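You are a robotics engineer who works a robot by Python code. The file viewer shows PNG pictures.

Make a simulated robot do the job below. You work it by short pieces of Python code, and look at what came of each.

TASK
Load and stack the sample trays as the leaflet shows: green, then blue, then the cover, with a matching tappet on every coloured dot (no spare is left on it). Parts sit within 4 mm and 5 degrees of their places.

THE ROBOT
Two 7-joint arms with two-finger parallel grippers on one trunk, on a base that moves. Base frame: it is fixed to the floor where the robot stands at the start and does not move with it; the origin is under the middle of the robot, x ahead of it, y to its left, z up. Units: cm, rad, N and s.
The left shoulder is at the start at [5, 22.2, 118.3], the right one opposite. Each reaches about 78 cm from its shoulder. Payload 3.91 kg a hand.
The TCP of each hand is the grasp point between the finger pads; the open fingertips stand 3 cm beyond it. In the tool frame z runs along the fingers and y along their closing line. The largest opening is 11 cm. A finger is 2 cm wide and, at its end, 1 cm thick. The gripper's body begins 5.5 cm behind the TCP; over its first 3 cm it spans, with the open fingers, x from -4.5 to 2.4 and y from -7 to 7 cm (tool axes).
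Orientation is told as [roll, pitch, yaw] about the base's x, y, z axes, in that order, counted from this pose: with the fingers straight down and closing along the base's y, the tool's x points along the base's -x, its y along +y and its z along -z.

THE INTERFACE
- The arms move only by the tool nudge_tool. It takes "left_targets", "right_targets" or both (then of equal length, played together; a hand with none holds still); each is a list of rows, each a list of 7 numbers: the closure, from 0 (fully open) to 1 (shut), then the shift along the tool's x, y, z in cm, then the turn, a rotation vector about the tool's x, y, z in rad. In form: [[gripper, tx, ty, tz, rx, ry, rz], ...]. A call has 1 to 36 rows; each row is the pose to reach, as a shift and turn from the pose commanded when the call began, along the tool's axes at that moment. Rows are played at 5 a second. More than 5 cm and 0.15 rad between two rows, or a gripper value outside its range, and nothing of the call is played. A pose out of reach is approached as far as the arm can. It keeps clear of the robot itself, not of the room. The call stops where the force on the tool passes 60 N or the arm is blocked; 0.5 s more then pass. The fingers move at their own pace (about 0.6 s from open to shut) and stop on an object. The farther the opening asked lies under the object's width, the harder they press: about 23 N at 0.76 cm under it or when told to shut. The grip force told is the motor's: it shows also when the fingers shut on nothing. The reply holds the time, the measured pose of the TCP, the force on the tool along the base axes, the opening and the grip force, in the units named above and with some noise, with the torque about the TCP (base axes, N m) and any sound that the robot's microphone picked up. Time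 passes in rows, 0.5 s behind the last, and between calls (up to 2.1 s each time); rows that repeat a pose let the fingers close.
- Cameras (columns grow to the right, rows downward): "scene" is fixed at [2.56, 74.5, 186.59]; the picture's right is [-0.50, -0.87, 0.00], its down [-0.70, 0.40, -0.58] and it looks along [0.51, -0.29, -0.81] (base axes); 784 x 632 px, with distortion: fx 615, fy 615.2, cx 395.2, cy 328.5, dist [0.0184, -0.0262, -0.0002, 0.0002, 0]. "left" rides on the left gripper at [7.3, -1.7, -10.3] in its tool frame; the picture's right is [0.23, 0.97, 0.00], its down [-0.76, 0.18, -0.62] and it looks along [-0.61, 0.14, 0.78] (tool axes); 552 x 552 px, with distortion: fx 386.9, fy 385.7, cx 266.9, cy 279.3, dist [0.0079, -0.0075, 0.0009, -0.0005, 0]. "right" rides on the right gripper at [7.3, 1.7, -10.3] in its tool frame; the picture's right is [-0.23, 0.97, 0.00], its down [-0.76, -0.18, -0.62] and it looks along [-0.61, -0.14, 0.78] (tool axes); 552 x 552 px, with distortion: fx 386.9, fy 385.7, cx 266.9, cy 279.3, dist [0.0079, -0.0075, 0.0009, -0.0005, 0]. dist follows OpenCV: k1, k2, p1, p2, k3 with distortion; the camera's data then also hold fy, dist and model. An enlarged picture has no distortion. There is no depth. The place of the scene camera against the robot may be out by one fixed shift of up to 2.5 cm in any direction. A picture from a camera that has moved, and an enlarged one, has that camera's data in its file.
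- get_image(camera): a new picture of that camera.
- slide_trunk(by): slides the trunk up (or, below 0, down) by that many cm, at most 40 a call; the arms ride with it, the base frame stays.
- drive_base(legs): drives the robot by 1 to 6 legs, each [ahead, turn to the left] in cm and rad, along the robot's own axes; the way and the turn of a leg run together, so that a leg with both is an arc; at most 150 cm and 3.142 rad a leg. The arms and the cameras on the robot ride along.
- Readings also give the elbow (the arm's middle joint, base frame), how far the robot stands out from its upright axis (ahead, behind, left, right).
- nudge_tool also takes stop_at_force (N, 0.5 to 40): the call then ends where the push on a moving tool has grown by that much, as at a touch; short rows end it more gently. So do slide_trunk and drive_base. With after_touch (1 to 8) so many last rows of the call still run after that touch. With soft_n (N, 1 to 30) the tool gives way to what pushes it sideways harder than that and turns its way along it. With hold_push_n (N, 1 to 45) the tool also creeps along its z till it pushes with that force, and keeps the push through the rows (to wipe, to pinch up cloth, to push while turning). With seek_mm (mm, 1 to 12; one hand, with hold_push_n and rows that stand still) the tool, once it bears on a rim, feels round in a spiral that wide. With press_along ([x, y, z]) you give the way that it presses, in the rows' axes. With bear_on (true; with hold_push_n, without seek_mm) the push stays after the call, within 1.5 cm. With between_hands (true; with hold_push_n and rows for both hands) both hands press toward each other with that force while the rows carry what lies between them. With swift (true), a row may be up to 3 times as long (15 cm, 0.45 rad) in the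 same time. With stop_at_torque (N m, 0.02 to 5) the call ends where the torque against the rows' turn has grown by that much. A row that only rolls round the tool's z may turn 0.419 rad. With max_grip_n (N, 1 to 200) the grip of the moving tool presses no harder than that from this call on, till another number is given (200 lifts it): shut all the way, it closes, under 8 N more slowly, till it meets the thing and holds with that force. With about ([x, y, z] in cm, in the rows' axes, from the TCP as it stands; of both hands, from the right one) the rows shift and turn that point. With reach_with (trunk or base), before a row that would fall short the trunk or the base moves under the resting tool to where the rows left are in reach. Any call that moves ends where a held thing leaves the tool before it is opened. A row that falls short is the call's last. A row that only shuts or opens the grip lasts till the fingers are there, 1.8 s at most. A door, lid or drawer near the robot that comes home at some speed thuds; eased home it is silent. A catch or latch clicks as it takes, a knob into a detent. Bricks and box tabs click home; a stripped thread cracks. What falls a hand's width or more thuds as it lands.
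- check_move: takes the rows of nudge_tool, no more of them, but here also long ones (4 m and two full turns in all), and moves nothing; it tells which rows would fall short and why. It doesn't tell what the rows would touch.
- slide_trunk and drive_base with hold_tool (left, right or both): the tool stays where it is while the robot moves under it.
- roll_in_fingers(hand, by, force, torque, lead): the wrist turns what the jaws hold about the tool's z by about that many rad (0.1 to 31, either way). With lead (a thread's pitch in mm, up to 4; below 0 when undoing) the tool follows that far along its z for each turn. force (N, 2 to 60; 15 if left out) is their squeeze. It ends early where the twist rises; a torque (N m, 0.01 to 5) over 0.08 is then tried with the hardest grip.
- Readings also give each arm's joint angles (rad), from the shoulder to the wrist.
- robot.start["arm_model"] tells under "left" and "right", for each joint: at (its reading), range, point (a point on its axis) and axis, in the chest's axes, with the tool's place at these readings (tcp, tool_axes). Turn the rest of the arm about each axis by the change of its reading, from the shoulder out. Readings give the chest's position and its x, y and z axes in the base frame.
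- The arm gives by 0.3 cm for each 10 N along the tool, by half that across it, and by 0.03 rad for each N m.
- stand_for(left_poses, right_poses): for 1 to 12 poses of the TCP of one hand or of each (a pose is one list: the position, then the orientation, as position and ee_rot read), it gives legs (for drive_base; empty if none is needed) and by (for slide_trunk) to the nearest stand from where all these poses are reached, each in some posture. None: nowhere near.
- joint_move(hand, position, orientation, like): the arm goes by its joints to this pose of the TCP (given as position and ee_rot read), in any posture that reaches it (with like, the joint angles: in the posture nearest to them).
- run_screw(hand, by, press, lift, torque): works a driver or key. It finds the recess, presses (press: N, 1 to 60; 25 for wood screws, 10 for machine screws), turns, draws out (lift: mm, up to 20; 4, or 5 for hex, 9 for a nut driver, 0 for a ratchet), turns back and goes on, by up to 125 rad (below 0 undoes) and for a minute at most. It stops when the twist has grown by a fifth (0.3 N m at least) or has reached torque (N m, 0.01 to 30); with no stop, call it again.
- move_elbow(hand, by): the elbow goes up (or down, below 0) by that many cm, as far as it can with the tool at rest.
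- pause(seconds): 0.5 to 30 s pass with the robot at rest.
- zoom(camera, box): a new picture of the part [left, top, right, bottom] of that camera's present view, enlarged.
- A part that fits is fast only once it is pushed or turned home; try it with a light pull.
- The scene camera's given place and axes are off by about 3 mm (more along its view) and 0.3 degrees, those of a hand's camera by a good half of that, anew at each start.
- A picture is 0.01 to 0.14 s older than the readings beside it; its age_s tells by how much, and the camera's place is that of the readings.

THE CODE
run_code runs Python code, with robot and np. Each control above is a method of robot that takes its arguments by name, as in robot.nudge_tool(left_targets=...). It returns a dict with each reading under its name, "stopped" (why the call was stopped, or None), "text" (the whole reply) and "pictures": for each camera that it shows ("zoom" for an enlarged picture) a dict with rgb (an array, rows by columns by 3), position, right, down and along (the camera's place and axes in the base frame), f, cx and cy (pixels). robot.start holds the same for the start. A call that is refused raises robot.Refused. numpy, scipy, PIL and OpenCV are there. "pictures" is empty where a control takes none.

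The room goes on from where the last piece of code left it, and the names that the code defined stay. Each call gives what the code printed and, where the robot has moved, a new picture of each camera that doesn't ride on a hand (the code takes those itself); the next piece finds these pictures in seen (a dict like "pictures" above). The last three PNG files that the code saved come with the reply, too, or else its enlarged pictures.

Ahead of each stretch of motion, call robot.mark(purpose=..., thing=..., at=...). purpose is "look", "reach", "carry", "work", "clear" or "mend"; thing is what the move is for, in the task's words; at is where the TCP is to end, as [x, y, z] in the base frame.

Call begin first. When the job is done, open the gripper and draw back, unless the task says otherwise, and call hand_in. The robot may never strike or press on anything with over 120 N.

Request:
begin()

```text
The code runs in /workdir/runs/start0.
time: 0.0
left_position: [34.88, 35.85, 117.33]
left_ee_rot: [-0.001, 0.0, 0.002]
left_force: [-0.7, 0.0, 0.0]
left_ft_torque: [0.04, -0.02, 0.03]
left_opening: 10.98
left_finger_force: 0.0
left_joint angles: [-0.124, 2.091, 0.41, 1.894, 2.143, -1.632, 0.483]
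left_elbow: [8.73, 47.53, 133.66]
right_position: [34.07, -2.1, 112.7]
right_ee_rot: [0.0, 0.0, -0.001]
right_force: [-0.5, 0.1, -0.4]
right_ft_torque: [-0.04, 0.0, 0.01]
right_opening: 11.0
right_finger_force: 0.1
right_joint angles: [1.988, 0.36, -1.555, 1.878, -1.15, 1.606, -1.611]
right_elbow: [31.29, -30.85, 129.72]
trunk travel left (down, up): [-42.5, 5.7]
robot x, y, heading: [0.2, 0.41, -0.001]
stands out: [39.5, 29.3, 54.9, 35.9]
chest position: [0.09, -0.08, 118.26]
chest axes: [[1.0, 0.0, 0.0], [0.0, 1.0, 0.0], [0.0, 0.0, 1.0]]
at 0 s; pictures: scene
```

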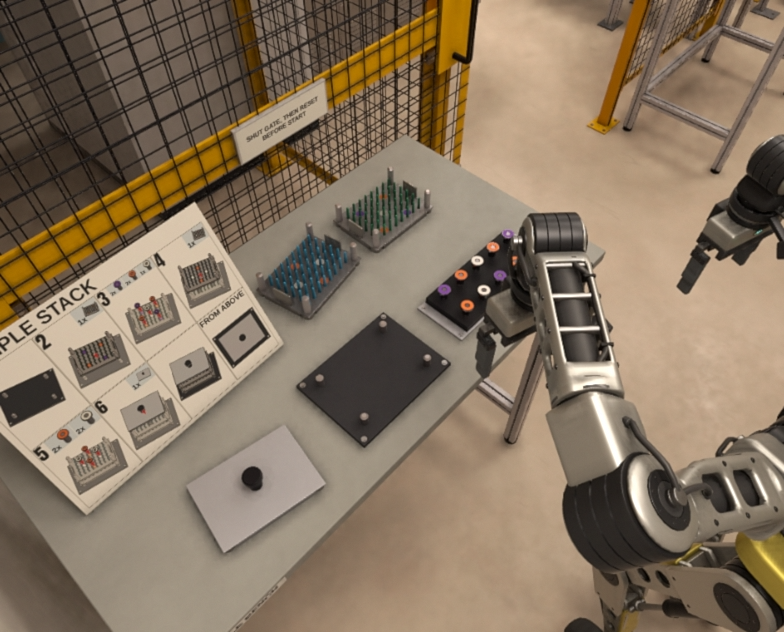

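```python
from PIL import Image
import os
def save(p, name):
    Image.fromarray(np.asarray(p['rgb']).astype(np.uint8)).save(name)
print(robot.start.keys())
print(robot.start['arm_model'])
for i,box in enumerate([[0,190,300,490],[0,340,180,520],[110,200,290,380]]):
    r=robot.zoom(camera='scene',box=box)
    p=r['pictures']['zoom']; print(p['rgb'].shape,{k:v for k,v in p.items() if k!='rgb'})
    save(p,f'z{i}.png')
```

```text
dict_keys(['stopped', 'text', 'time', 'left_position', 'left_ee_rot', 'left_force', 'left_ft_torque', 'left_opening', 'left_finger_force', 'left_joint angles', 'left_elbow', 'right_position', 'right_ee_rot', 'right_force', 'right_ft_torque', 'right_opening', 'right_finger_force', 'right_joint angles', 'right_elbow', 'trunk travel left (down, up)', 'robot x, y, heading', 'stands out', 'chest position', 'chest axes', 'pictures', 'arm_model'])
{'left': {'at': [-0.12392, 2.09143, 0.40998, 1.89386, 2.14379, -1.63136, 0.48398], 'range': [[-1.15192, 2.96706], [-0.40143, 2.56563], [-2.56563, 2.56563], [0.03491, 2.51327], [-2.86234, 2.86234], [-2.00713, 2.00713], [-3.00197, 3.00197]], 'point': [[5.0, 15.78, 0.0], [5.0, 22.22, 0.0], [5.55, 29.97, 4.41], [8.74, 47.64, 15.15], [17.6, 44.89, 16.8], [34.92, 35.82, 17.99], [34.92, 35.81, 12.49]], 'axis': [[0.0, -1.0, 0.0], [0.9923, 0.0, -0.1237], [-0.0615, -0.8675, -0.4937], [0.2972, 0.4562, -0.8387], [-0.884, 0.4635, -0.0612], [-0.4643, -0.8857, 0.0], [-0.0005, 0.0003, 1.0]], 'slides': [False, False, False, False, False, False, False], 'tcp': [34.93, 35.81, -1.01], 'tool_axes': [[-1.0, -0.0011, -0.0005], [-0.0011, 1.0, -0.0003], [0.0005, -0.0003, -1.0]]}, 'right': {'at': [1.98793, 0.35901, -1.55509, 1.87867, -1.14947, 1.605, -1.61042], 'range': [[-1.15192, 2.96706], [-0.40143, 2.56563], [-2.56563, 2.56563], [0.03491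, 2.51327], [-2.86234, 2.86234], [-2.00713, 2.00713], [-3.00197, 3.00197]], 'point': [[5.0, -15.78, 0.0], [5.0, -22.22, 0.0], [12.64, -25.36, 3.39], [31.1, -30.81, 11.6], [33.3, -21.71, 12.73], [34.09, -2.15, 13.41], [34.1, -2.15, 7.91]], 'axis': [[0.0, -1.0, 0.0], [0.4051, 0.0, -0.9143], [0.856, -0.3513, 0.3793], [-0.4101, -0.0147, 0.9119], [0.0406, 0.9986, 0.0343], [-0.9992, 0.0406, -0.0002], [0.0002, 0.0002, -1.0]], 'slides': [False, False, False, False, False, False, False], 'tcp': [34.1, -2.15, -5.59], 'tool_axes': [[-1.0, 0.0009, -0.0002], [0.0009, 1.0, 0.0002], [0.0002, 0.0002, -1.0]]}}
(636, 784, 3) {'position': array([  2.56,  74.5 , 186.59]), 'right': array([-0.4969, -0.8678,  0.    ]), 'down': array([-0.7048,  0.4035, -0.5835]), 'along': array([ 0.5064, -0.2899, -0.8121]), 'f': 1306.5, 'cx': 859.2, 'cy': 293.6, 'age_s': 0.078}
(636, 784, 3) {'position': array([  2.56,  74.5 , 186.59]), 'right': array([-0.4969, -0.8678,  0.    ]), 'down': array([-0.7048,  0.4035, -0.5835]), 'along': array([ 0.5064, -0.2899, -0.8121]), 'f': 2179.4, 'cx': 1433.3, 'cy': -40.9, 'age_s': 0.078}
(636, 784, 3) {'position': array([  2.56,  74.5 , 186.59]), 'right': array([-0.4969, -0.8678,  0.    ]), 'down': array([-0.7048,  0.4035, -0.5835]), 'along': array([ 0.5064, -0.2899, -0.8121]), 'f': 2176.4, 'cx': 1081.2, 'cy': 453.9, 'age_s': 0.078}
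at 0 s; pictures: z0.png, z1.png, z2.png
```

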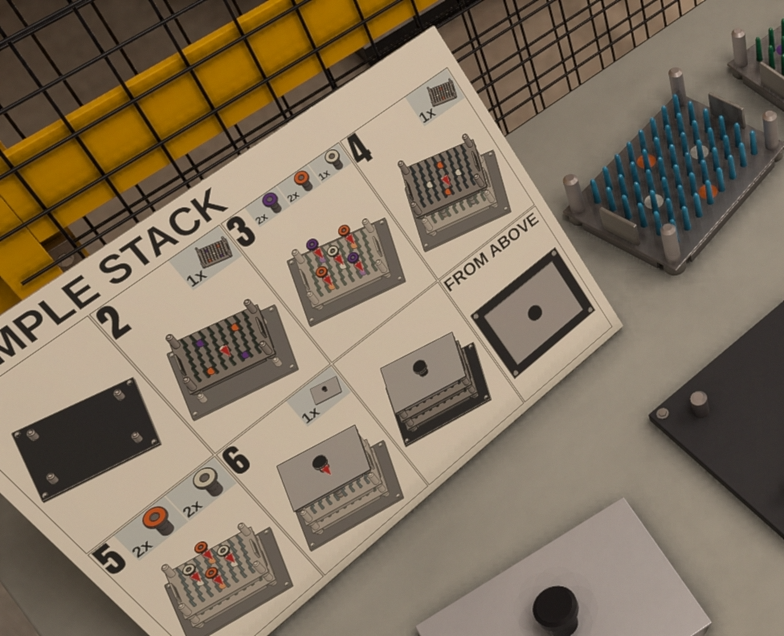

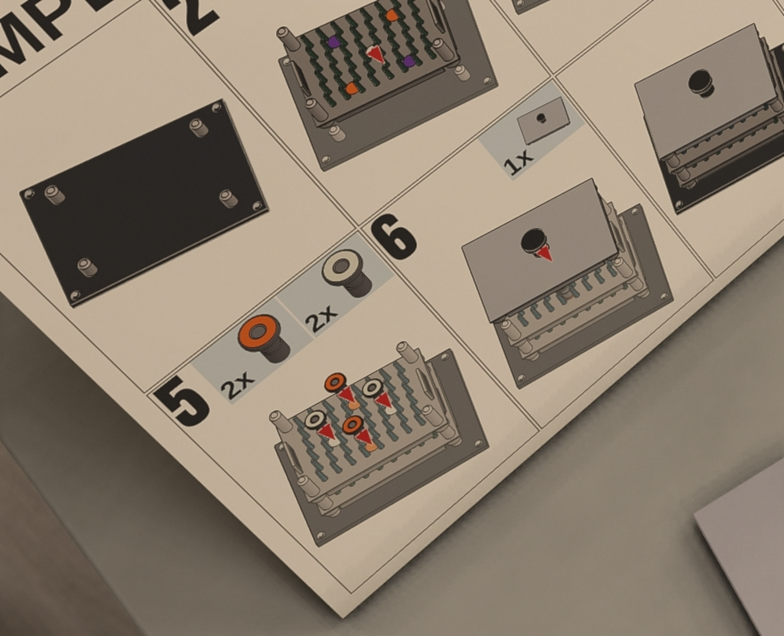

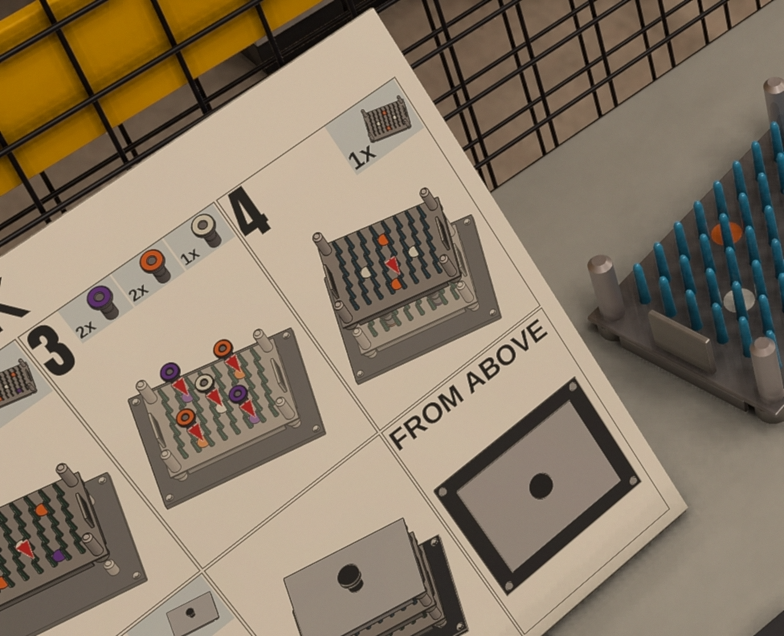

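```python
Z={}
for n,box in dict(blue=[245,205,375,330],green=[320,150,450,265],rack=[405,215,540,345]).items():
    r=robot.zoom(camera='scene',box=box)
    p=r['pictures']['zoom']; Z[n]=p
    save(p,f'z_{n}.png')
```

```text
at 0 s; pictures: z_blue.png, z_green.png, z_rack.png
```

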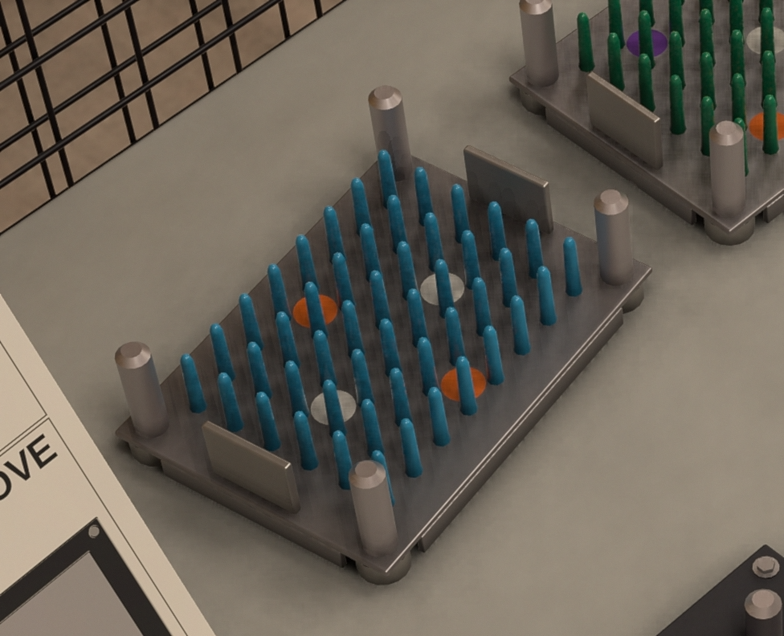

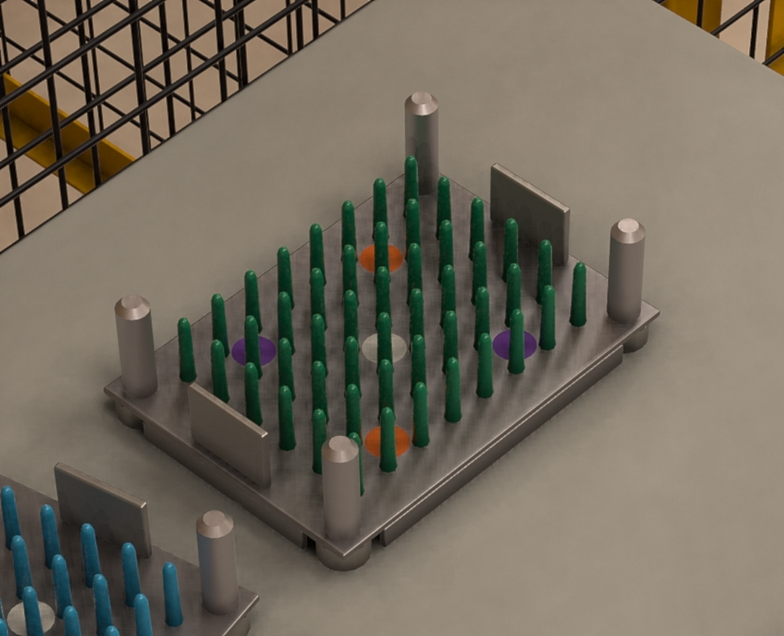

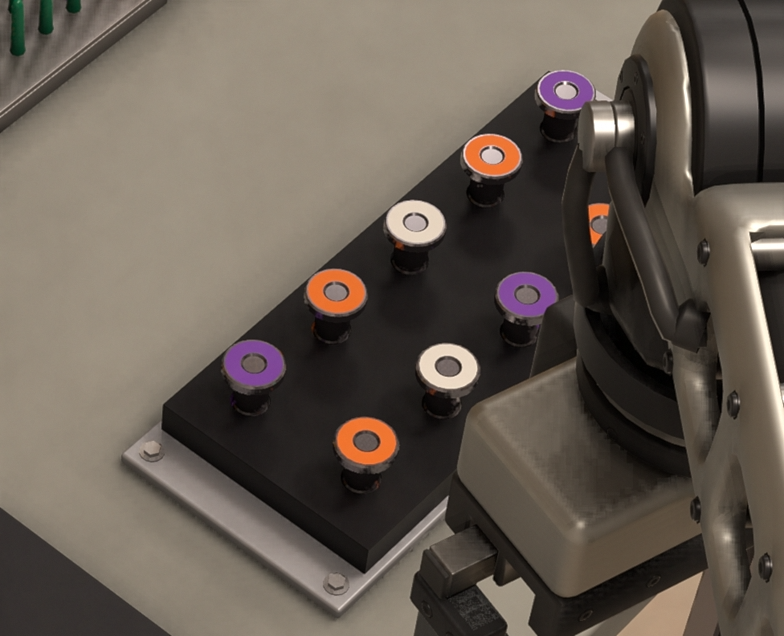

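```python
for n,box in dict(base=[290,300,460,455],cover=[175,415,335,560]).items():
    r=robot.zoom(camera='scene',box=box)
    p=r['pictures']['zoom']; Z[n]=p
    save(p,f'z_{n}.png')
L0=robot.get_image(camera='left')['pictures']['left']
R0=robot.get_image(camera='right')['pictures']['right']
Image.fromarray(np.hstack([L0['rgb'],R0['rgb']])).save('lr.png')
print({k:v for k,v in L0.items() if k!='rgb'})
print({k:v for k,v in R0.items() if k!='rgb'})
S0=robot.start['pictures']['scene']
print({k:v for k,v in S0.items() if k!='rgb'})
```

```text
{'position': array([ 27.75,  33.99, 127.49]), 'right': array([-0.2278,  0.9737,  0.001 ]), 'down': array([0.7609, 0.1773, 0.6242]), 'along': array([ 0.6077,  0.1429, -0.7813]), 'f': 386.9, 'cx': 266.9, 'cy': 279.3, 'fy': 385.7, 'dist': array([ 0.0079, -0.0075,  0.0009, -0.0005,  0.    ]), 'model': 'radial', 'age_s': 0.095}
{'position': array([ 26.86,  -0.52, 122.95]), 'right': array([ 0.2276,  0.9737, -0.0017]), 'down': array([ 0.7618, -0.177 ,  0.6231]), 'along': array([ 0.6064, -0.143 , -0.7822]), 'f': 386.9, 'cx': 266.9, 'cy': 279.3, 'fy': 385.7, 'dist': array([ 0.0079, -0.0075,  0.0009, -0.0005,  0.    ]), 'model': 'radial', 'age_s': 0.1}
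{'position': array([  2.56,  74.5 , 186.59]), 'right': array([-0.4969, -0.8678,  0.    ]), 'down': array([-0.7048,  0.4035, -0.5835]), 'along': array([ 0.5064, -0.2899, -0.8121]), 'f': 615.0, 'cx': 395.2, 'cy': 328.5, 'fy': 615.2, 'dist': array([ 0.0184, -0.0262, -0.0002,  0.0002,  0.    ]), 'model': 'radial', 'age_s': 0.078}
at 0 s; pictures: z_base.png, z_cover.png, lr.png
```

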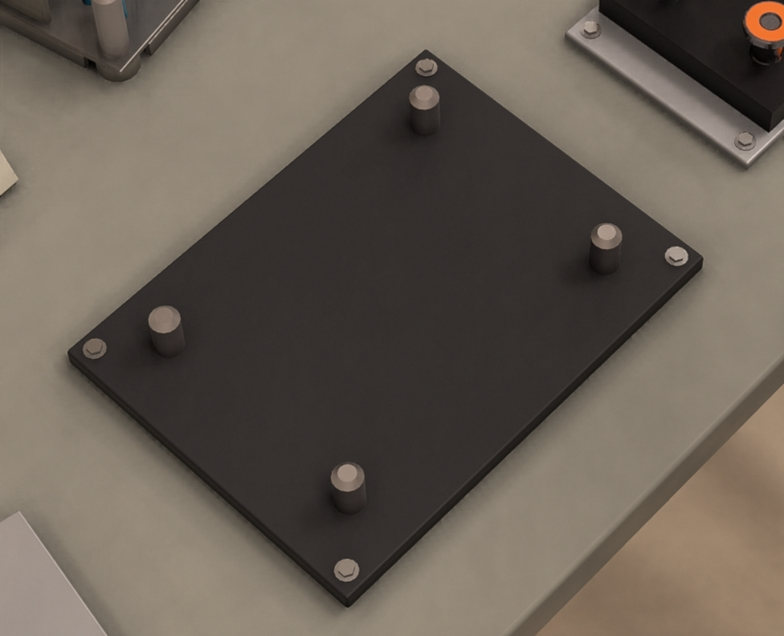

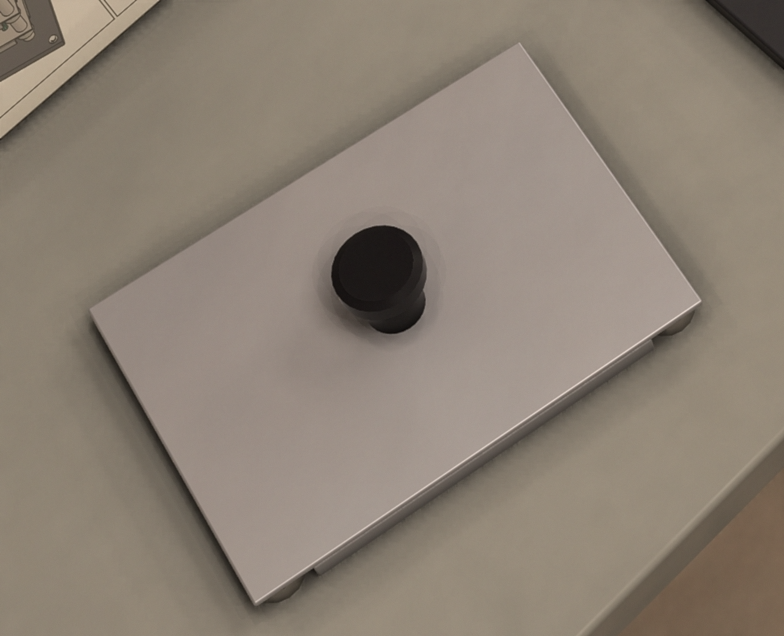

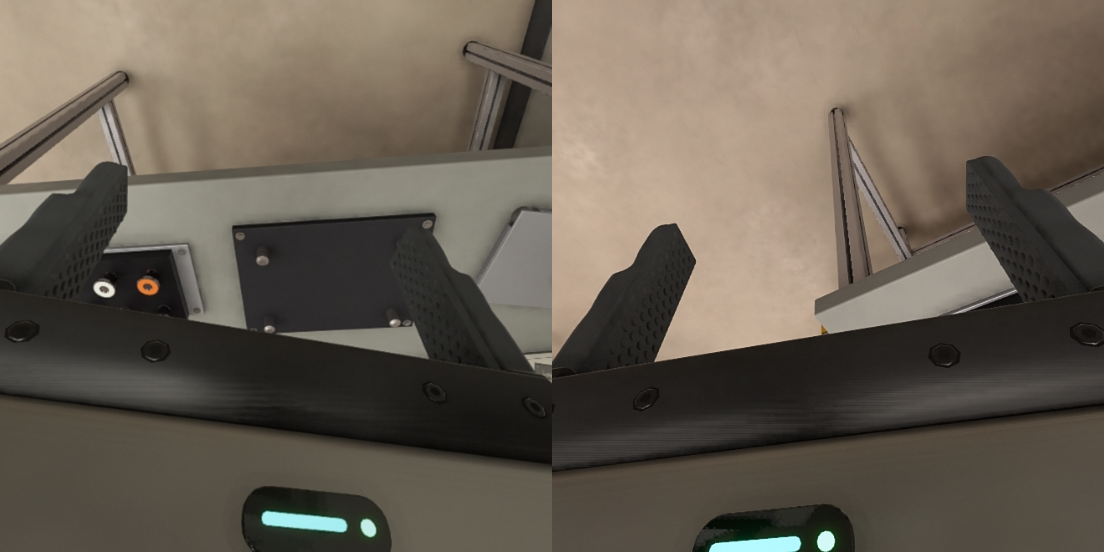

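```python
import cv2
def ray(p,u,v):
    f=p['f']; fy=p.get('fy',f)
    if 'dist' in p and p['dist'] is not None:
        K=np.array([[f,0,p['cx']],[0,fy,p['cy']],[0,0,1.]])
        x,y=cv2.undistortPoints(np.array([[[u,v]]],float),K,np.array(p['dist'],float))[0,0]
    else:
        x=(u-p['cx'])/f; y=(v-p['cy'])/fy
    d=np.array(p['right'])*x+np.array(p['down'])*y+np.array(p['along'])
    return np.array(p['position'],float), d/np.linalg.norm(d)
def onz(p,u,v,z,sh=np.zeros(3)):
    o,d=ray(p,u,v); o=o+sh
    return o+d*(z-o[2])/d[2]
def proj(p,X,sh=np.zeros(3)):
    X=np.atleast_2d(X)-np.array(p['position'])-sh
    c=np.stack([X@p['right'],X@p['down'],X@p['along']],1)
    f=p['f']; fy=p.get('fy',f)
    K=np.array([[f,0,p['cx']],[0,fy,p['cy']],[0,0,1.]])
    dist=np.array(p['dist'],float) if p.get('dist') is not None else np.zeros(5)
    return cv2.projectPoints(c,np.zeros(3),np.zeros(3),K,dist)[0][:,0]
def tri(rays):
    A=np.zeros((3,3));b=np.zeros(3)
    for o,d in rays:
        M=np.eye(3)-np.outer(d,d);A+=M;b+=M@o
    X=np.linalg.solve(A,b)
    return X,[round(float(np.linalg.norm(np.cross(X-o,d))),3) for o,d in rays]
np.set_printoptions(precision=3,suppress=True)
Z['Lbase']=robot.zoom(camera='left',box=[220,170,450,350])['pictures']['zoom']; save(Z['Lbase'],'a.png')
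Z['l2']=robot.zoom(camera='scene',box=[50,280,190,400])['pictures']['zoom']; save(Z['l2'],'b.png')
Z['l4']=robot.zoom(camera='scene',box=[120,225,250,345])['pictures']['zoom']; save(Z['l4'],'c.png')
```

```text
at 0 s; pictures: a.png, b.png, c.png
```

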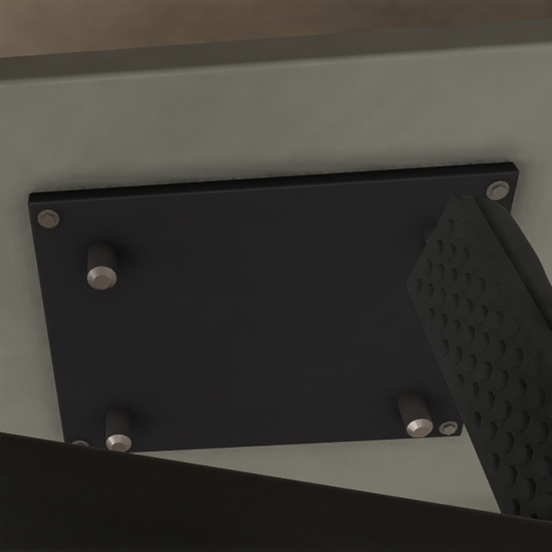

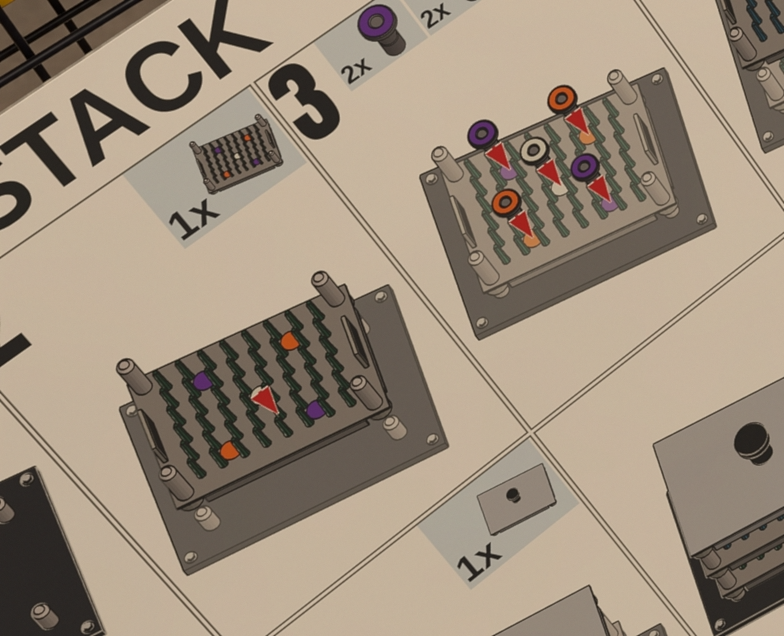

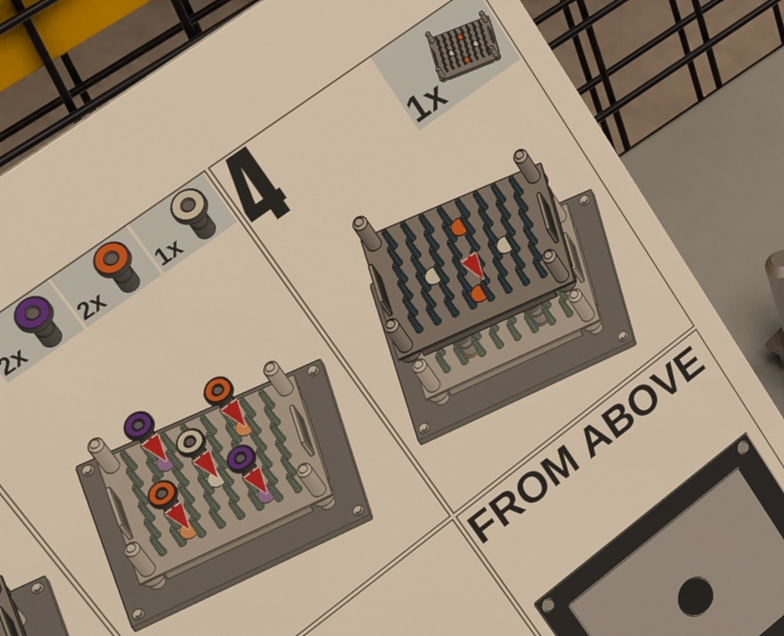

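```python
pairs=dict(B=((606,232),(101,280)),A=((424,94),(119,443)),C=((164,316),(420,430)),b=((677,256),(48,218)),d=((346,569),(497,190)),c=((94,348),(448,428)))
for k,(s,l) in pairs.items():
    print(k,*tri([ray(Z['base'],*s),ray(Z['Lbase'],*l)]))
Z['rf']=robot.zoom(camera='scene',box=[660,190,784,310])['pictures']['zoom']; save(Z['rf'],'a.png')
Z['lf']=robot.zoom(camera='scene',box=[450,280,570,400])['pictures']['zoom']; save(Z['lf'],'b.png')
for n,h in (('rf','right'),('lf','left')):
    T=np.array(robot.start[h+'_position'])
    print(n,proj(Z[n],[T+[0,5.5,-3],T+[0,-5.5,-3],T+[0,6.5,-3],T+[0,-6.5,-3]]))
```

```text
B [52.5   39.202 92.908] [0.146, 0.146]
A [63.157 42.511 92.64 ] [0.265, 0.265]
C [58.525 57.963 92.531] [0.143, 0.143]
b [50.925 36.345 90.959] [0.091, 0.091]
d [45.128 56.278 90.268] [0.055, 0.055]
c [59.921 60.949 90.319] [0.117, 0.117]
rf [[180.806 534.605]
 [438.897 398.748]
 [156.517 547.391]
 [461.563 386.816]]
lf [[273.401 488.643]
 [610.125 315.407]
 [241.528 505.041]
 [639.528 300.279]]
at 0 s; pictures: a.png, b.png
```

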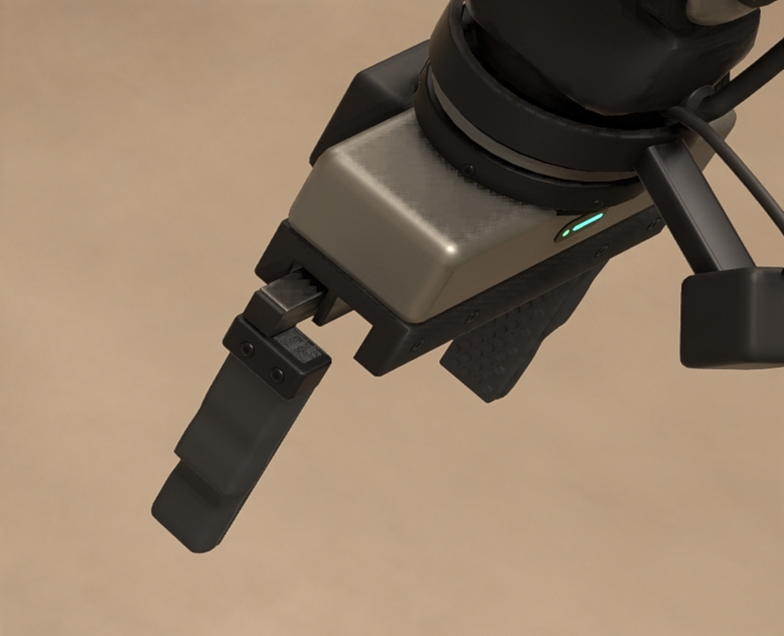

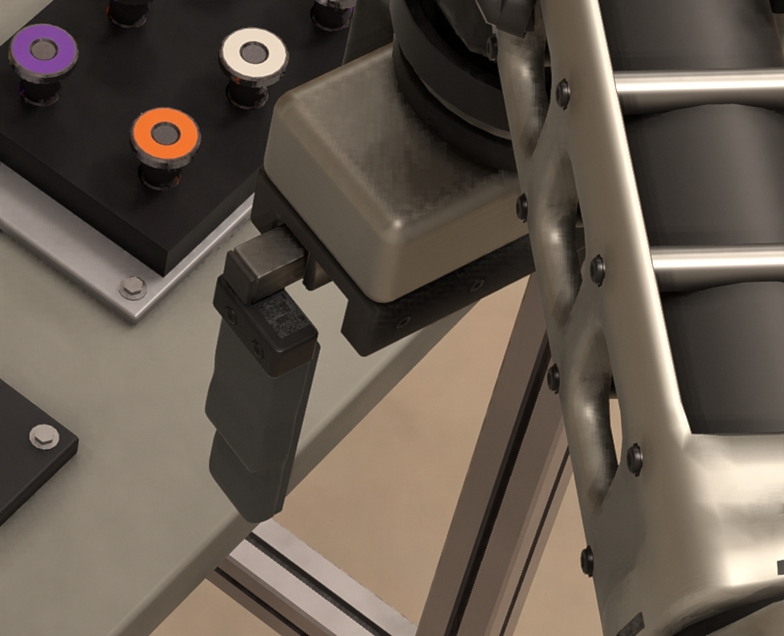

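```python
from scipy.optimize import least_squares
from scipy.spatial.transform import Rotation as Rot
TR=np.array(robot.start['right_position']);TL=np.array(robot.start['left_position'])
obs=[(Z['rf'],TR+[0,6.5,-3],(177,534)),(Z['rf'],TR+[0,-5.5,-3],(465,383)),(Z['lf'],TL+[0,6.5,-3],(232,497))]
def res(s):
    r=[]
    for p,X,uv in obs:
        o,d=ray(p,*uv); r+=list(np.cross(X-o-s,d))
    for k,(a,l) in pairs.items():
        o,d=ray(Z['base'],*a); o2,d2=ray(Z['Lbase'],*l)
        n=np.cross(d,d2);n/=np.linalg.norm(n); r.append((o+s-o2)@n*0.5)
    return np.array(r)
f=least_squares(res,np.zeros(3)); SH=f.x; print(SH,f.fun)
for k,(s,l) in pairs.items():
    o,d=ray(Z['base'],*s)
    print(k,*tri([(o+SH,d),ray(Z['Lbase'],*l)]))
```

```text
[ 0.738 -1.032 -2.126] [ 0.013  0.041 -0.033  0.038  0.048 -0.036 -0.008 -0.088  0.035  0.016
  0.108  0.014 -0.029 -0.03  -0.009]
B [51.924 39.136 93.502] [0.016, 0.016]
A [62.196 42.367 93.395] [0.108, 0.108]
C [57.661 57.402 93.331] [0.014, 0.014]
b [50.435 36.332 91.513] [0.029, 0.029]
d [44.668 55.789 91.055] [0.03, 0.03]
c [59.009 60.3   91.192] [0.009, 0.009]
at 0 s; pictures: none, as the robot has not moved
```

```python
def Rz(a): return np.array([[np.cos(a),-np.sin(a),0],[np.sin(a),np.cos(a),0],[0,0,1.]])
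# rect corners in order: (+x,-y),(-x,-y),(+x,+y),(-x,+y)
SG=np.array([[1,-1,0],[-1,-1,0],[1,1,0],[-1,1,0]],float)
def rect_on(p,uv,z,sh):
    P=np.array([onz(p,u,v,z,sh) for u,v in uv]);c=P.mean(0)
    ex=(P[0]+P[2]-P[1]-P[3])/2; ey=(P[2]+P[3]-P[0]-P[1])/2
    return c,np.linalg.norm(ex),np.linalg.norm(ey),np.arctan2(ex[1],ex[0]),np.arctan2(-ey[0],ey[1])
UV=dict(base=[(424,94),(606,232),(164,316),(347,472)],
 green=[(422,98),(628,226),(132,302),(340,443)],
 blue=[(385,93),(612,197),(132,350),(369,469)])
print('base',rect_on(Z['base'],UV['base'],93.4,SH))
for n in ('green','blue'):
    for z in (94,95,96,97,98): print(n,z,rect_on(Z[n],UV[n],z,SH))
print('cover')
for z in (91,92,93): print(rect_on(Z['cover'],[(520,43),(701,300),(90,311),(255,604)],z,SH))
print('rack')
for z in (94,95,96):
    print(z,np.array([onz(Z['rack'],u,v,z,SH)[:2] for u,v in [(254,364),(336,292),(415,222),(491,155),(566,91),(366,441),(448,367),(526,295),(601,224)]]).round(1).tolist())
print('table',[onz(S0,u,v,90.3,SH) for u,v in [(408,136),(606,250),(300,570),(450,405),(240,248),(110,631),(0,480)]])
print('leaflet',[onz(S0,u,v,90.3,SH) for u,v in [(285,346),(87,515)]])
```

```text
base (array([54.821, 48.248, 93.4  ]), np.float64(10.791596943917186), np.float64(15.806913890896798), np.float64(0.30248947189145586), np.float64(0.2993953503384742))
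green 94 (array([90.826, 26.289, 94.   ]), np.float64(11.02542290136446), np.float64(16.11386021110012), np.float64(0.3004472098144366), np.float64(0.29929408156985615))
green 95 (array([89.859, 26.81 , 95.   ]), np.float64(10.903546239343418), np.float64(15.935735207427063), np.float64(0.3004472098144366), np.float64(0.29929408156985526))
green 96 (array([88.891, 27.332, 96.   ]), np.float64(10.78166957732238), np.float64(15.75761020375401), np.float64(0.300447209814437), np.float64(0.2992940815698557))
green 97 (array([87.924, 27.853, 97.   ]), np.float64(10.65979291530135), np.float64(15.579485200080951), np.float64(0.30044720981443634), np.float64(0.29929408156985576))
green 98 (array([86.956, 28.375, 98.   ]), np.float64(10.537916253280295), np.float64(15.401360196407902), np.float64(0.30044720981443646), np.float64(0.29929408156985615))
blue 94 (array([83.081, 47.816, 94.   ]), np.float64(11.075709429599527), np.float64(16.096892518403216), np.float64(0.5032764796576792), np.float64(0.4983135206306567))
blue 95 (array([82.199, 48.1  , 95.   ]), np.float64(10.953276892827862), np.float64(15.918955078124917), np.float64(0.5032764796576796), np.float64(0.4983135206306569))
blue 96 (array([81.317, 48.384, 96.   ]), np.float64(10.830844356056186), np.float64(15.741017637846634), np.float64(0.5032764796576781), np.float64(0.4983135206306576))
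blue 97 (array([80.435, 48.667, 97.   ]), np.float64(10.708411819284521), np.float64(15.56308019756834), np.float64(0.5032764796576786), np.float64(0.4983135206306566))
blue 98 (array([79.553, 48.951, 98.   ]), np.float64(10.585979282512854), np.float64(15.385142757290064), np.float64(0.5032764796576785), np.float64(0.49831352063065704))
cover
(array([46.152, 74.299, 91.   ]), np.float64(12.78259165470004), np.float64(17.886803895770907), np.float64(0.11722510224785403), np.float64(0.12029179325338568))
(array([45.693, 74.29 , 92.   ]), np.float64(12.645826456763665), np.float64(17.695427034072054), np.float64(0.11722510224785344), np.float64(0.12029179325338596))
(array([45.235, 74.281, 93.   ]), np.float64(12.509061258827284), np.float64(17.50405017237321), np.float64(0.11722510224785346), np.float64(0.12029179325338579))
rack
94 [[63.0, 28.6], [64.5, 23.8], [66.0, 19.0], [67.5, 14.2], [68.9, 9.4], [57.7, 26.9], [59.1, 22.1], [60.6, 17.4], [62.2, 12.6]]
95 [[62.3, 29.1], [63.8, 24.3], [65.3, 19.6], [66.8, 14.9], [68.2, 10.1], [57.1, 27.4], [58.5, 22.7], [60.0, 18.0], [61.6, 13.2]]
96 [[61.7, 29.6], [63.1, 24.9], [64.6, 20.2], [66.1, 15.5], [67.5, 10.8], [56.5, 27.9], [57.9, 23.3], [59.4, 18.6], [60.9, 13.9]]
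table [array([110.378,   8.59 ,  90.3  ]), array([57.689, -7.962, 90.3  ]), array([31.083, 73.669, 90.3  ]), array([43.165, 39.722, 90.3  ]), array([95.912, 57.614, 90.3  ]), array([ 36.781, 100.004,  90.3  ]), array([ 67.529, 109.498,  90.3  ])]
leaflet [array([68.675, 59.492, 90.3  ]), array([54.893, 98.786, 90.3  ])]
at 0 s; pictures: none, as the robot has not moved
```

```python
Z['g1']=robot.zoom(camera='scene',box=[330,195,400,255])['pictures']['zoom']; save(Z['g1'],'a.png')
Z['g2']=robot.zoom(camera='scene',box=[372,160,442,225])['pictures']['zoom']; save(Z['g2'],'b.png')
Z['body']=robot.zoom(camera='scene',box=[440,360,784,632])['pictures']['zoom']; save(Z['body'],'c.png')
```

```text
at 0 s; pictures: a.png, b.png, c.png
```

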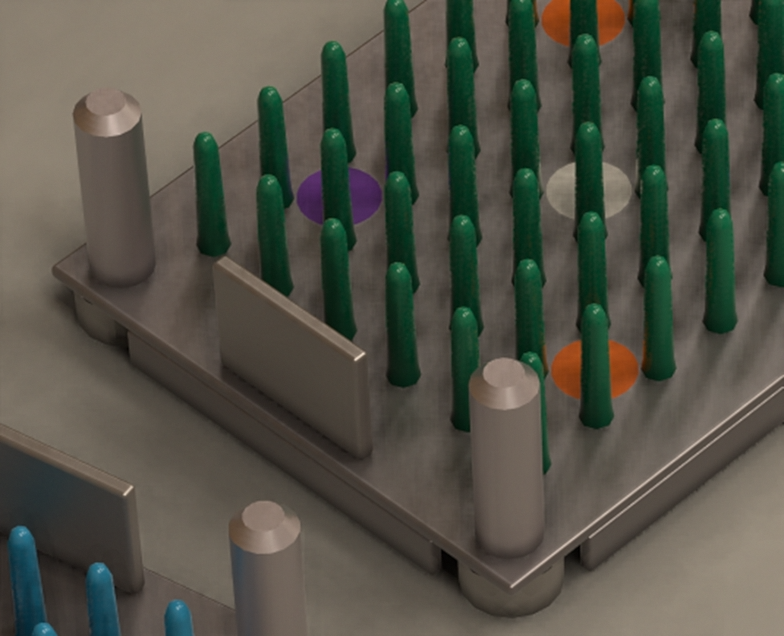

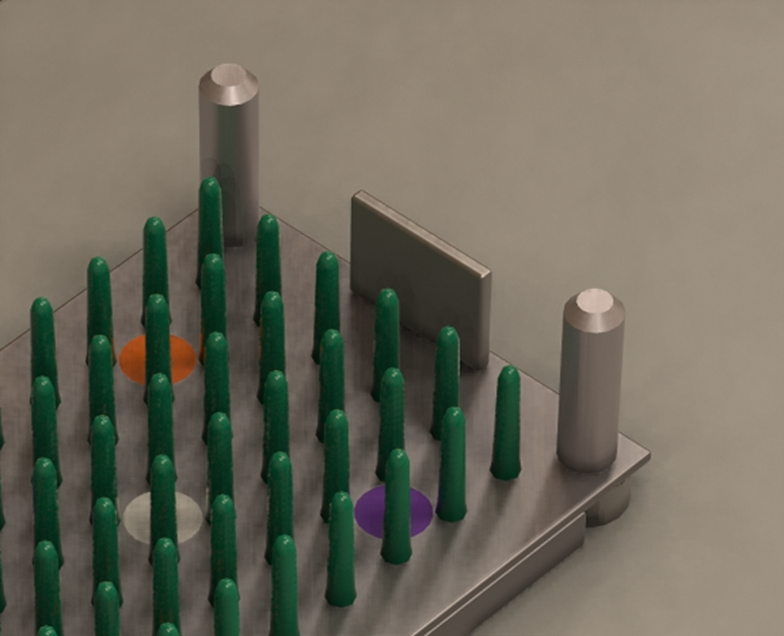

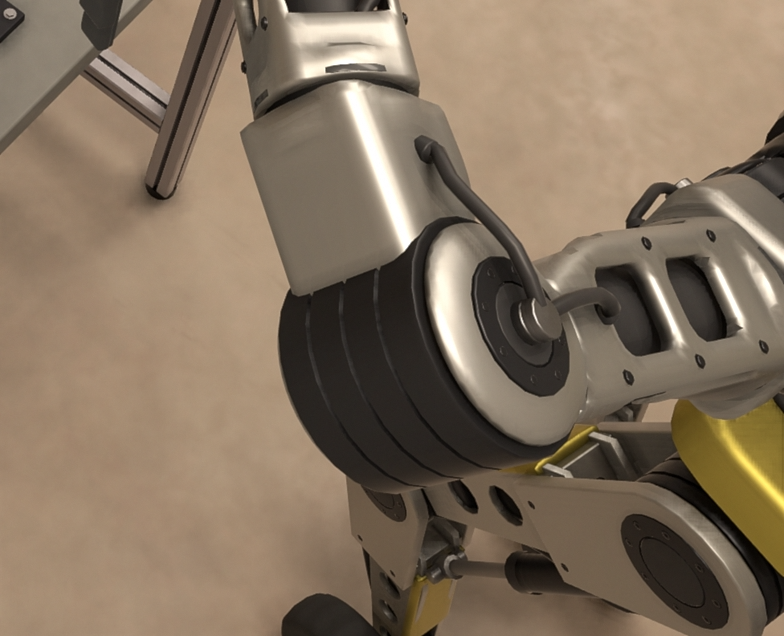

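```python
TH=0.3005
def T(X): return np.asarray(X)@Rz(TH)      # base -> table axes
def B(X): return np.asarray(X)@Rz(TH).T    # table -> base axes
def zbelow(p,top,uv,sh):
    o,d=ray(p,*uv);o=o+sh
    t=((top[:2]-o[:2])@d[:2])/(d[:2]@d[:2]); return (o+t*d)[2]
zt=95.9
cg=rect_on(Z['green'],UV['green'],zt,SH)[0]
def G(p,uv,z): return T(onz(p,*uv,z,SH)-[cg[0],cg[1],0])
for p,t,b in [('g1',(105,103),(121,266)),('g1',(503,374),(509,536)),('g2',(594,300),(587,452))]:
    top=onz(Z[p],*t,zt,SH);print('post',G(Z[p],t,zt),zbelow(Z[p],top,b,SH))
zf=91.9
print('corners',G(Z['g1'],(52,270),zf),G(Z['g1'],(513,586),zf),G(Z['g2'],(651,455),zf))
def zabove(p,bot,uv): return zbelow(p,onz(p,*bot,zf,SH),uv,SH)
print('tab',G(Z['g1'],(360,458),zf),G(Z['g1'],(372,451),zf),G(Z['g1'],(222,366),zf),zabove(Z['g1'],(360,458),(355,360)),zabove(Z['g1'],(222,366),(215,264)))
print('tab2',G(Z['g2'],(479,371),zf),G(Z['g2'],(489,365),zf),G(Z['g2'],(352,291),zf),zabove(Z['g2'],(479,371),(482,277)),zabove(Z['g2'],(352,291),(351,196)))
for p,b,t in [('g1',(213,246),(205,134)),('g1',(404,376),(399,265)),('g1',(596,418),(595,306)),('g2',(506,469),(509,367)),('g2',(396,554),(397,451))]:
    print('pin',G(Z[p],b,zf),zabove(Z[p],b,t))
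for n,uv in dict(p1=(254,351),o1=(381,258),w=(384,348),p2=(515,344),o2=(387,441)).items(): print(n,G(Z['green'],uv,zf))
print('dot dia',G(Z['g1'],(552,369),zf)-G(Z['g1'],(638,369),zf))
print('post dia',G(Z['g1'],(470,385),zt-.4)-G(Z['g1'],(538,385),zt-.4),'socket',G(Z['g1'],(458,580),90.3)-G(Z['g1'],(564,580),90.3))
cb=rect_on(Z['blue'],UV['blue'],zt,SH)[0]
for n,uv in dict(o1=(315,311),w1=(442,289),o2=(463,384),w2=(333,407)).items(): print(n,(onz(Z['blue'],*uv,zf,SH)-[cb[0],cb[1],0])@Rz(0.501))
# tappet
top=onz(Z['rack'],366,441,95,SH);print('tappet base',zbelow(Z['rack'],top,(360,480),SH), np.linalg.norm(onz(Z['rack'],334,443,95,SH)-onz(Z['rack'],399,443,95,SH)))
print('table leg',T(onz(Z['body'],160,190,0,SH)),'wheel',onz(Z['body'],315,600,15,SH),'knee',onz(Z['body'],352,500,50,SH))
```

```text
post [ 5.407  7.935 95.9  ] 91.5210112574919
post [-5.396  7.926 95.9  ] 91.48939083804662
post [-5.375 -7.91  95.9  ] 91.50876297148844
corners [ 6.04   9.212 91.9  ] [-6.641  9.086 91.9  ] [-6.758 -8.494 91.9  ]
tab [-2.105  8.687 91.9  ] [-2.143  8.394 91.9  ] [ 1.65  8.77 91.9 ] 94.57364035656131 94.66670774966528
tab2 [-2.195 -7.913 91.9  ] [-2.228 -8.21  91.9  ] [ 1.646 -7.912 91.9  ] 94.62485775657282 94.64583525904601
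pin [ 4.171  6.544 91.9  ] 94.91759339135737
pin [-1.171  6.516 91.9  ] 94.91004667641239
pin [-4.729  4.765 91.9  ] 94.94335789078468
pin [-4.717 -5.988 91.9  ] 94.86245285491466
pin [-4.73  -2.385 91.9  ] 94.9021237534077
p1 [ 3.317  3.802 91.9  ]
o1 [ 3.337 -3.32  91.9  ]
w [-0.24   0.262 91.9  ]
p2 [-3.793 -3.351 91.9  ]
o2 [-3.772  3.804 91.9  ]
dot dia [ 1.241  1.157 -0.   ]
post dia [0.941 0.877 0.   ] socket [1.516 1.414 0.   ]
o1 [ 3.408  0.235 91.9  ]
w1 [-0.167 -3.307 91.9  ]
o2 [-3.708  0.254 91.9  ]
w2 [-0.128  3.796 91.9  ]
tappet base 92.57207388492047 2.442373411781053
table leg [ 57.297 -20.601   0.   ] wheel [ 7.243 17.877 15.   ] knee [11.323 20.97  50.   ]
at 0 s; pictures: none, as the robot has not moved
```

```python
Z['t1']=robot.zoom(camera='scene',box=[430,265,500,325])['pictures']['zoom']; save(Z['t1'],'a.png')
Z['t2']=robot.zoom(camera='left',box=[85,235,205,325])['pictures']['zoom']; save(Z['t2'],'b.png')
Z['lft']=robot.zoom(camera='scene',box=[170,185,330,365])['pictures']['zoom']; save(Z['lft'],'c.png')
```

```text
at 0 s; pictures: a.png, b.png, c.png
```

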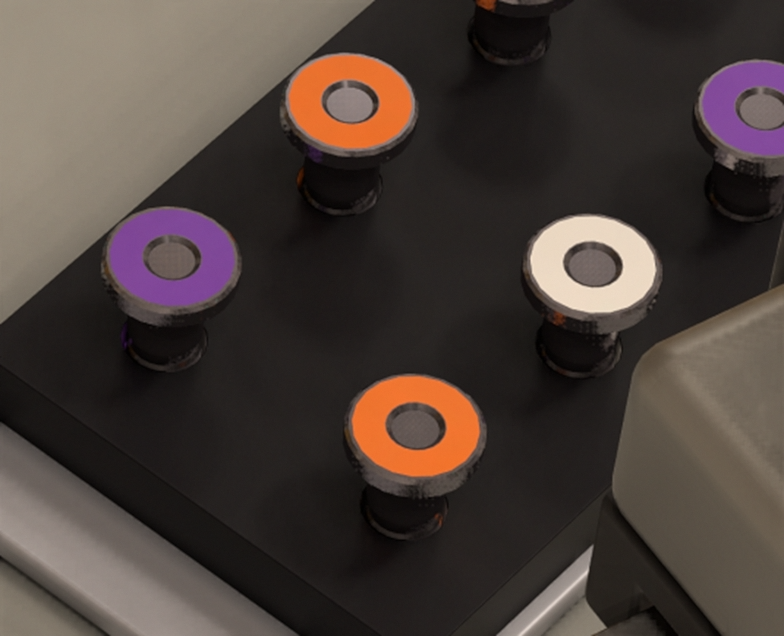

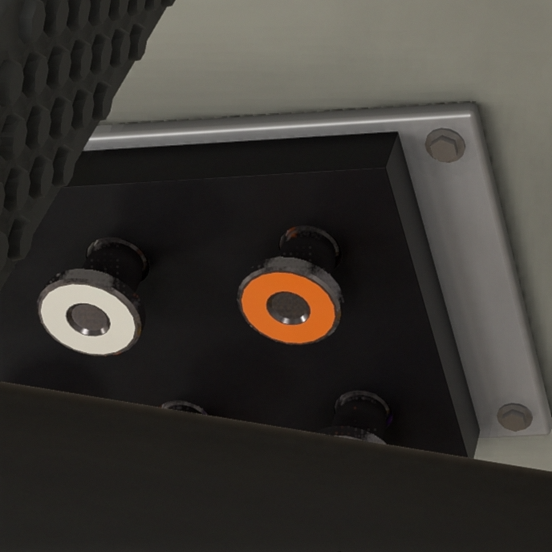

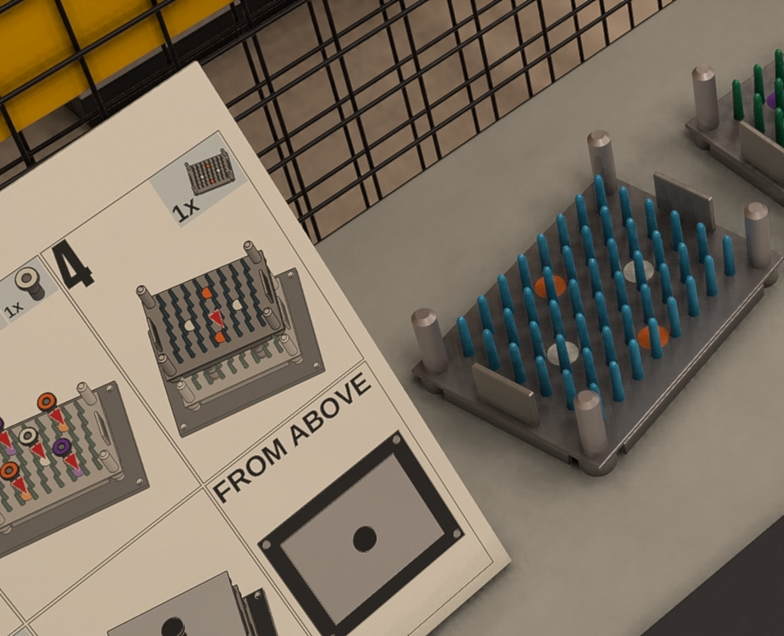

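```python
zf=91.5
print('tab',G(Z['g1'],(360,458),zf),G(Z['g1'],(372,451),zf),G(Z['g1'],(222,366),zf),zabove(Z['g1'],(360,458),(355,360)))
print('tab2',G(Z['g2'],(479,371),zf),G(Z['g2'],(489,365),zf),G(Z['g2'],(352,291),zf),zabove(Z['g2'],(479,371),(482,277)))
print('pin',G(Z['g1'],(213,246),zf),zabove(Z['g1'],(213,246),(205,134)),G(Z['g2'],(506,469),zf))
c0=T(onz(Z['lft'],511,562,90.5,SH));c1=T(onz(S0,87,515,90.5,SH));e=(c1-c0)/np.linalg.norm(c1-c0)
o,d=ray(Z['lft'],197,62);o=T(o+SH);d=T(d);t=((c0-o)@e)/(d@e);print('leaflet',c0,c1,o+t*d)
for k,(s,l) in dict(o=((415,426),(289,308)),w=((593,264),(88,319))).items():
    o,d=ray(Z['t1'],*s);X,e_=tri([(o+SH,d),ray(Z['t2'],*l)]);print(k,T(X),e_)
R_DOWN=np.diag([-1.,1,-1])
def Rtool(rpy): return Rot.from_euler('xyz',rpy).as_matrix()@R_DOWN
def rpy_of(R): return Rot.from_matrix(R@R_DOWN).as_euler('xyz')
def Rg(yaw,pitch=0.): return Rz(yaw)@Rot.from_euler('y',-pitch).as_matrix()@R_DOWN
print(Rg(0,0.4)[:,2])
Z['fin']=robot.zoom(camera='right',box=[0,200,180,400])['pictures']['zoom']; save(Z['fin'],'a.png')
Z['fin2']=robot.zoom(camera='right',box=[390,140,552,320])['pictures']['zoom']; save(Z['fin2'],'b.png')
def pose(P,R): return list(map(float,P))+list(map(float,rpy_of(R)))
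cbase=np.array([54.82,48.25,0])
for pitch in (0,0.3,0.45):
    Lp=[];Rp=[]
    for c,yaw,z in ((cg,.3,95.5),(cb,.501,95.5),(cbase,.3,97),(cbase,.3,108)):
        Lp.append(pose(np.r_[c[:2],z]+Rz(yaw)@[0,8.3,0],Rg(yaw,pitch)));Rp.append(pose(np.r_[c[:2],z]+Rz(yaw)@[0,-8.3,0],Rg(yaw,pitch)))
    r=robot.stand_for(left_poses=Lp,right_poses=Rp);print(pitch,r['text'] if r else r)
```

```text
tab [-1.819  8.424 91.5  ] [-1.858  8.13  91.5  ] [ 1.951  8.507 91.5  ] 94.18519407879677
tab2 [-1.91  -8.248 91.5  ] [-1.943 -8.546 91.5  ] [ 1.947 -8.247 91.5  ] 94.23663280686085
pin [ 4.484  6.272 91.5  ] 94.53063345330057 [-4.442 -6.314 91.5  ]
leaflet [83.569 36.427 90.5  ] [81.553 78.092 90.5  ] [ 98.436  37.146 116.448]
o [62.544  9.435 95.133] [0.059, 0.059]
w [62.474  4.609 95.241] [0.102, 0.102]
[ 0.389  0.    -0.921]
0 legs: None
by: None
0.3 legs: [[0.0, 0.541], [43.73, 0.0], [0.0, -0.279]]
by: -20.0
0.45 legs: [[0.0, 0.644], [37.5, 0.0], [0.0, -0.382]]
by: -20.0
at 0 s; pictures: scene, a.png, b.png
```

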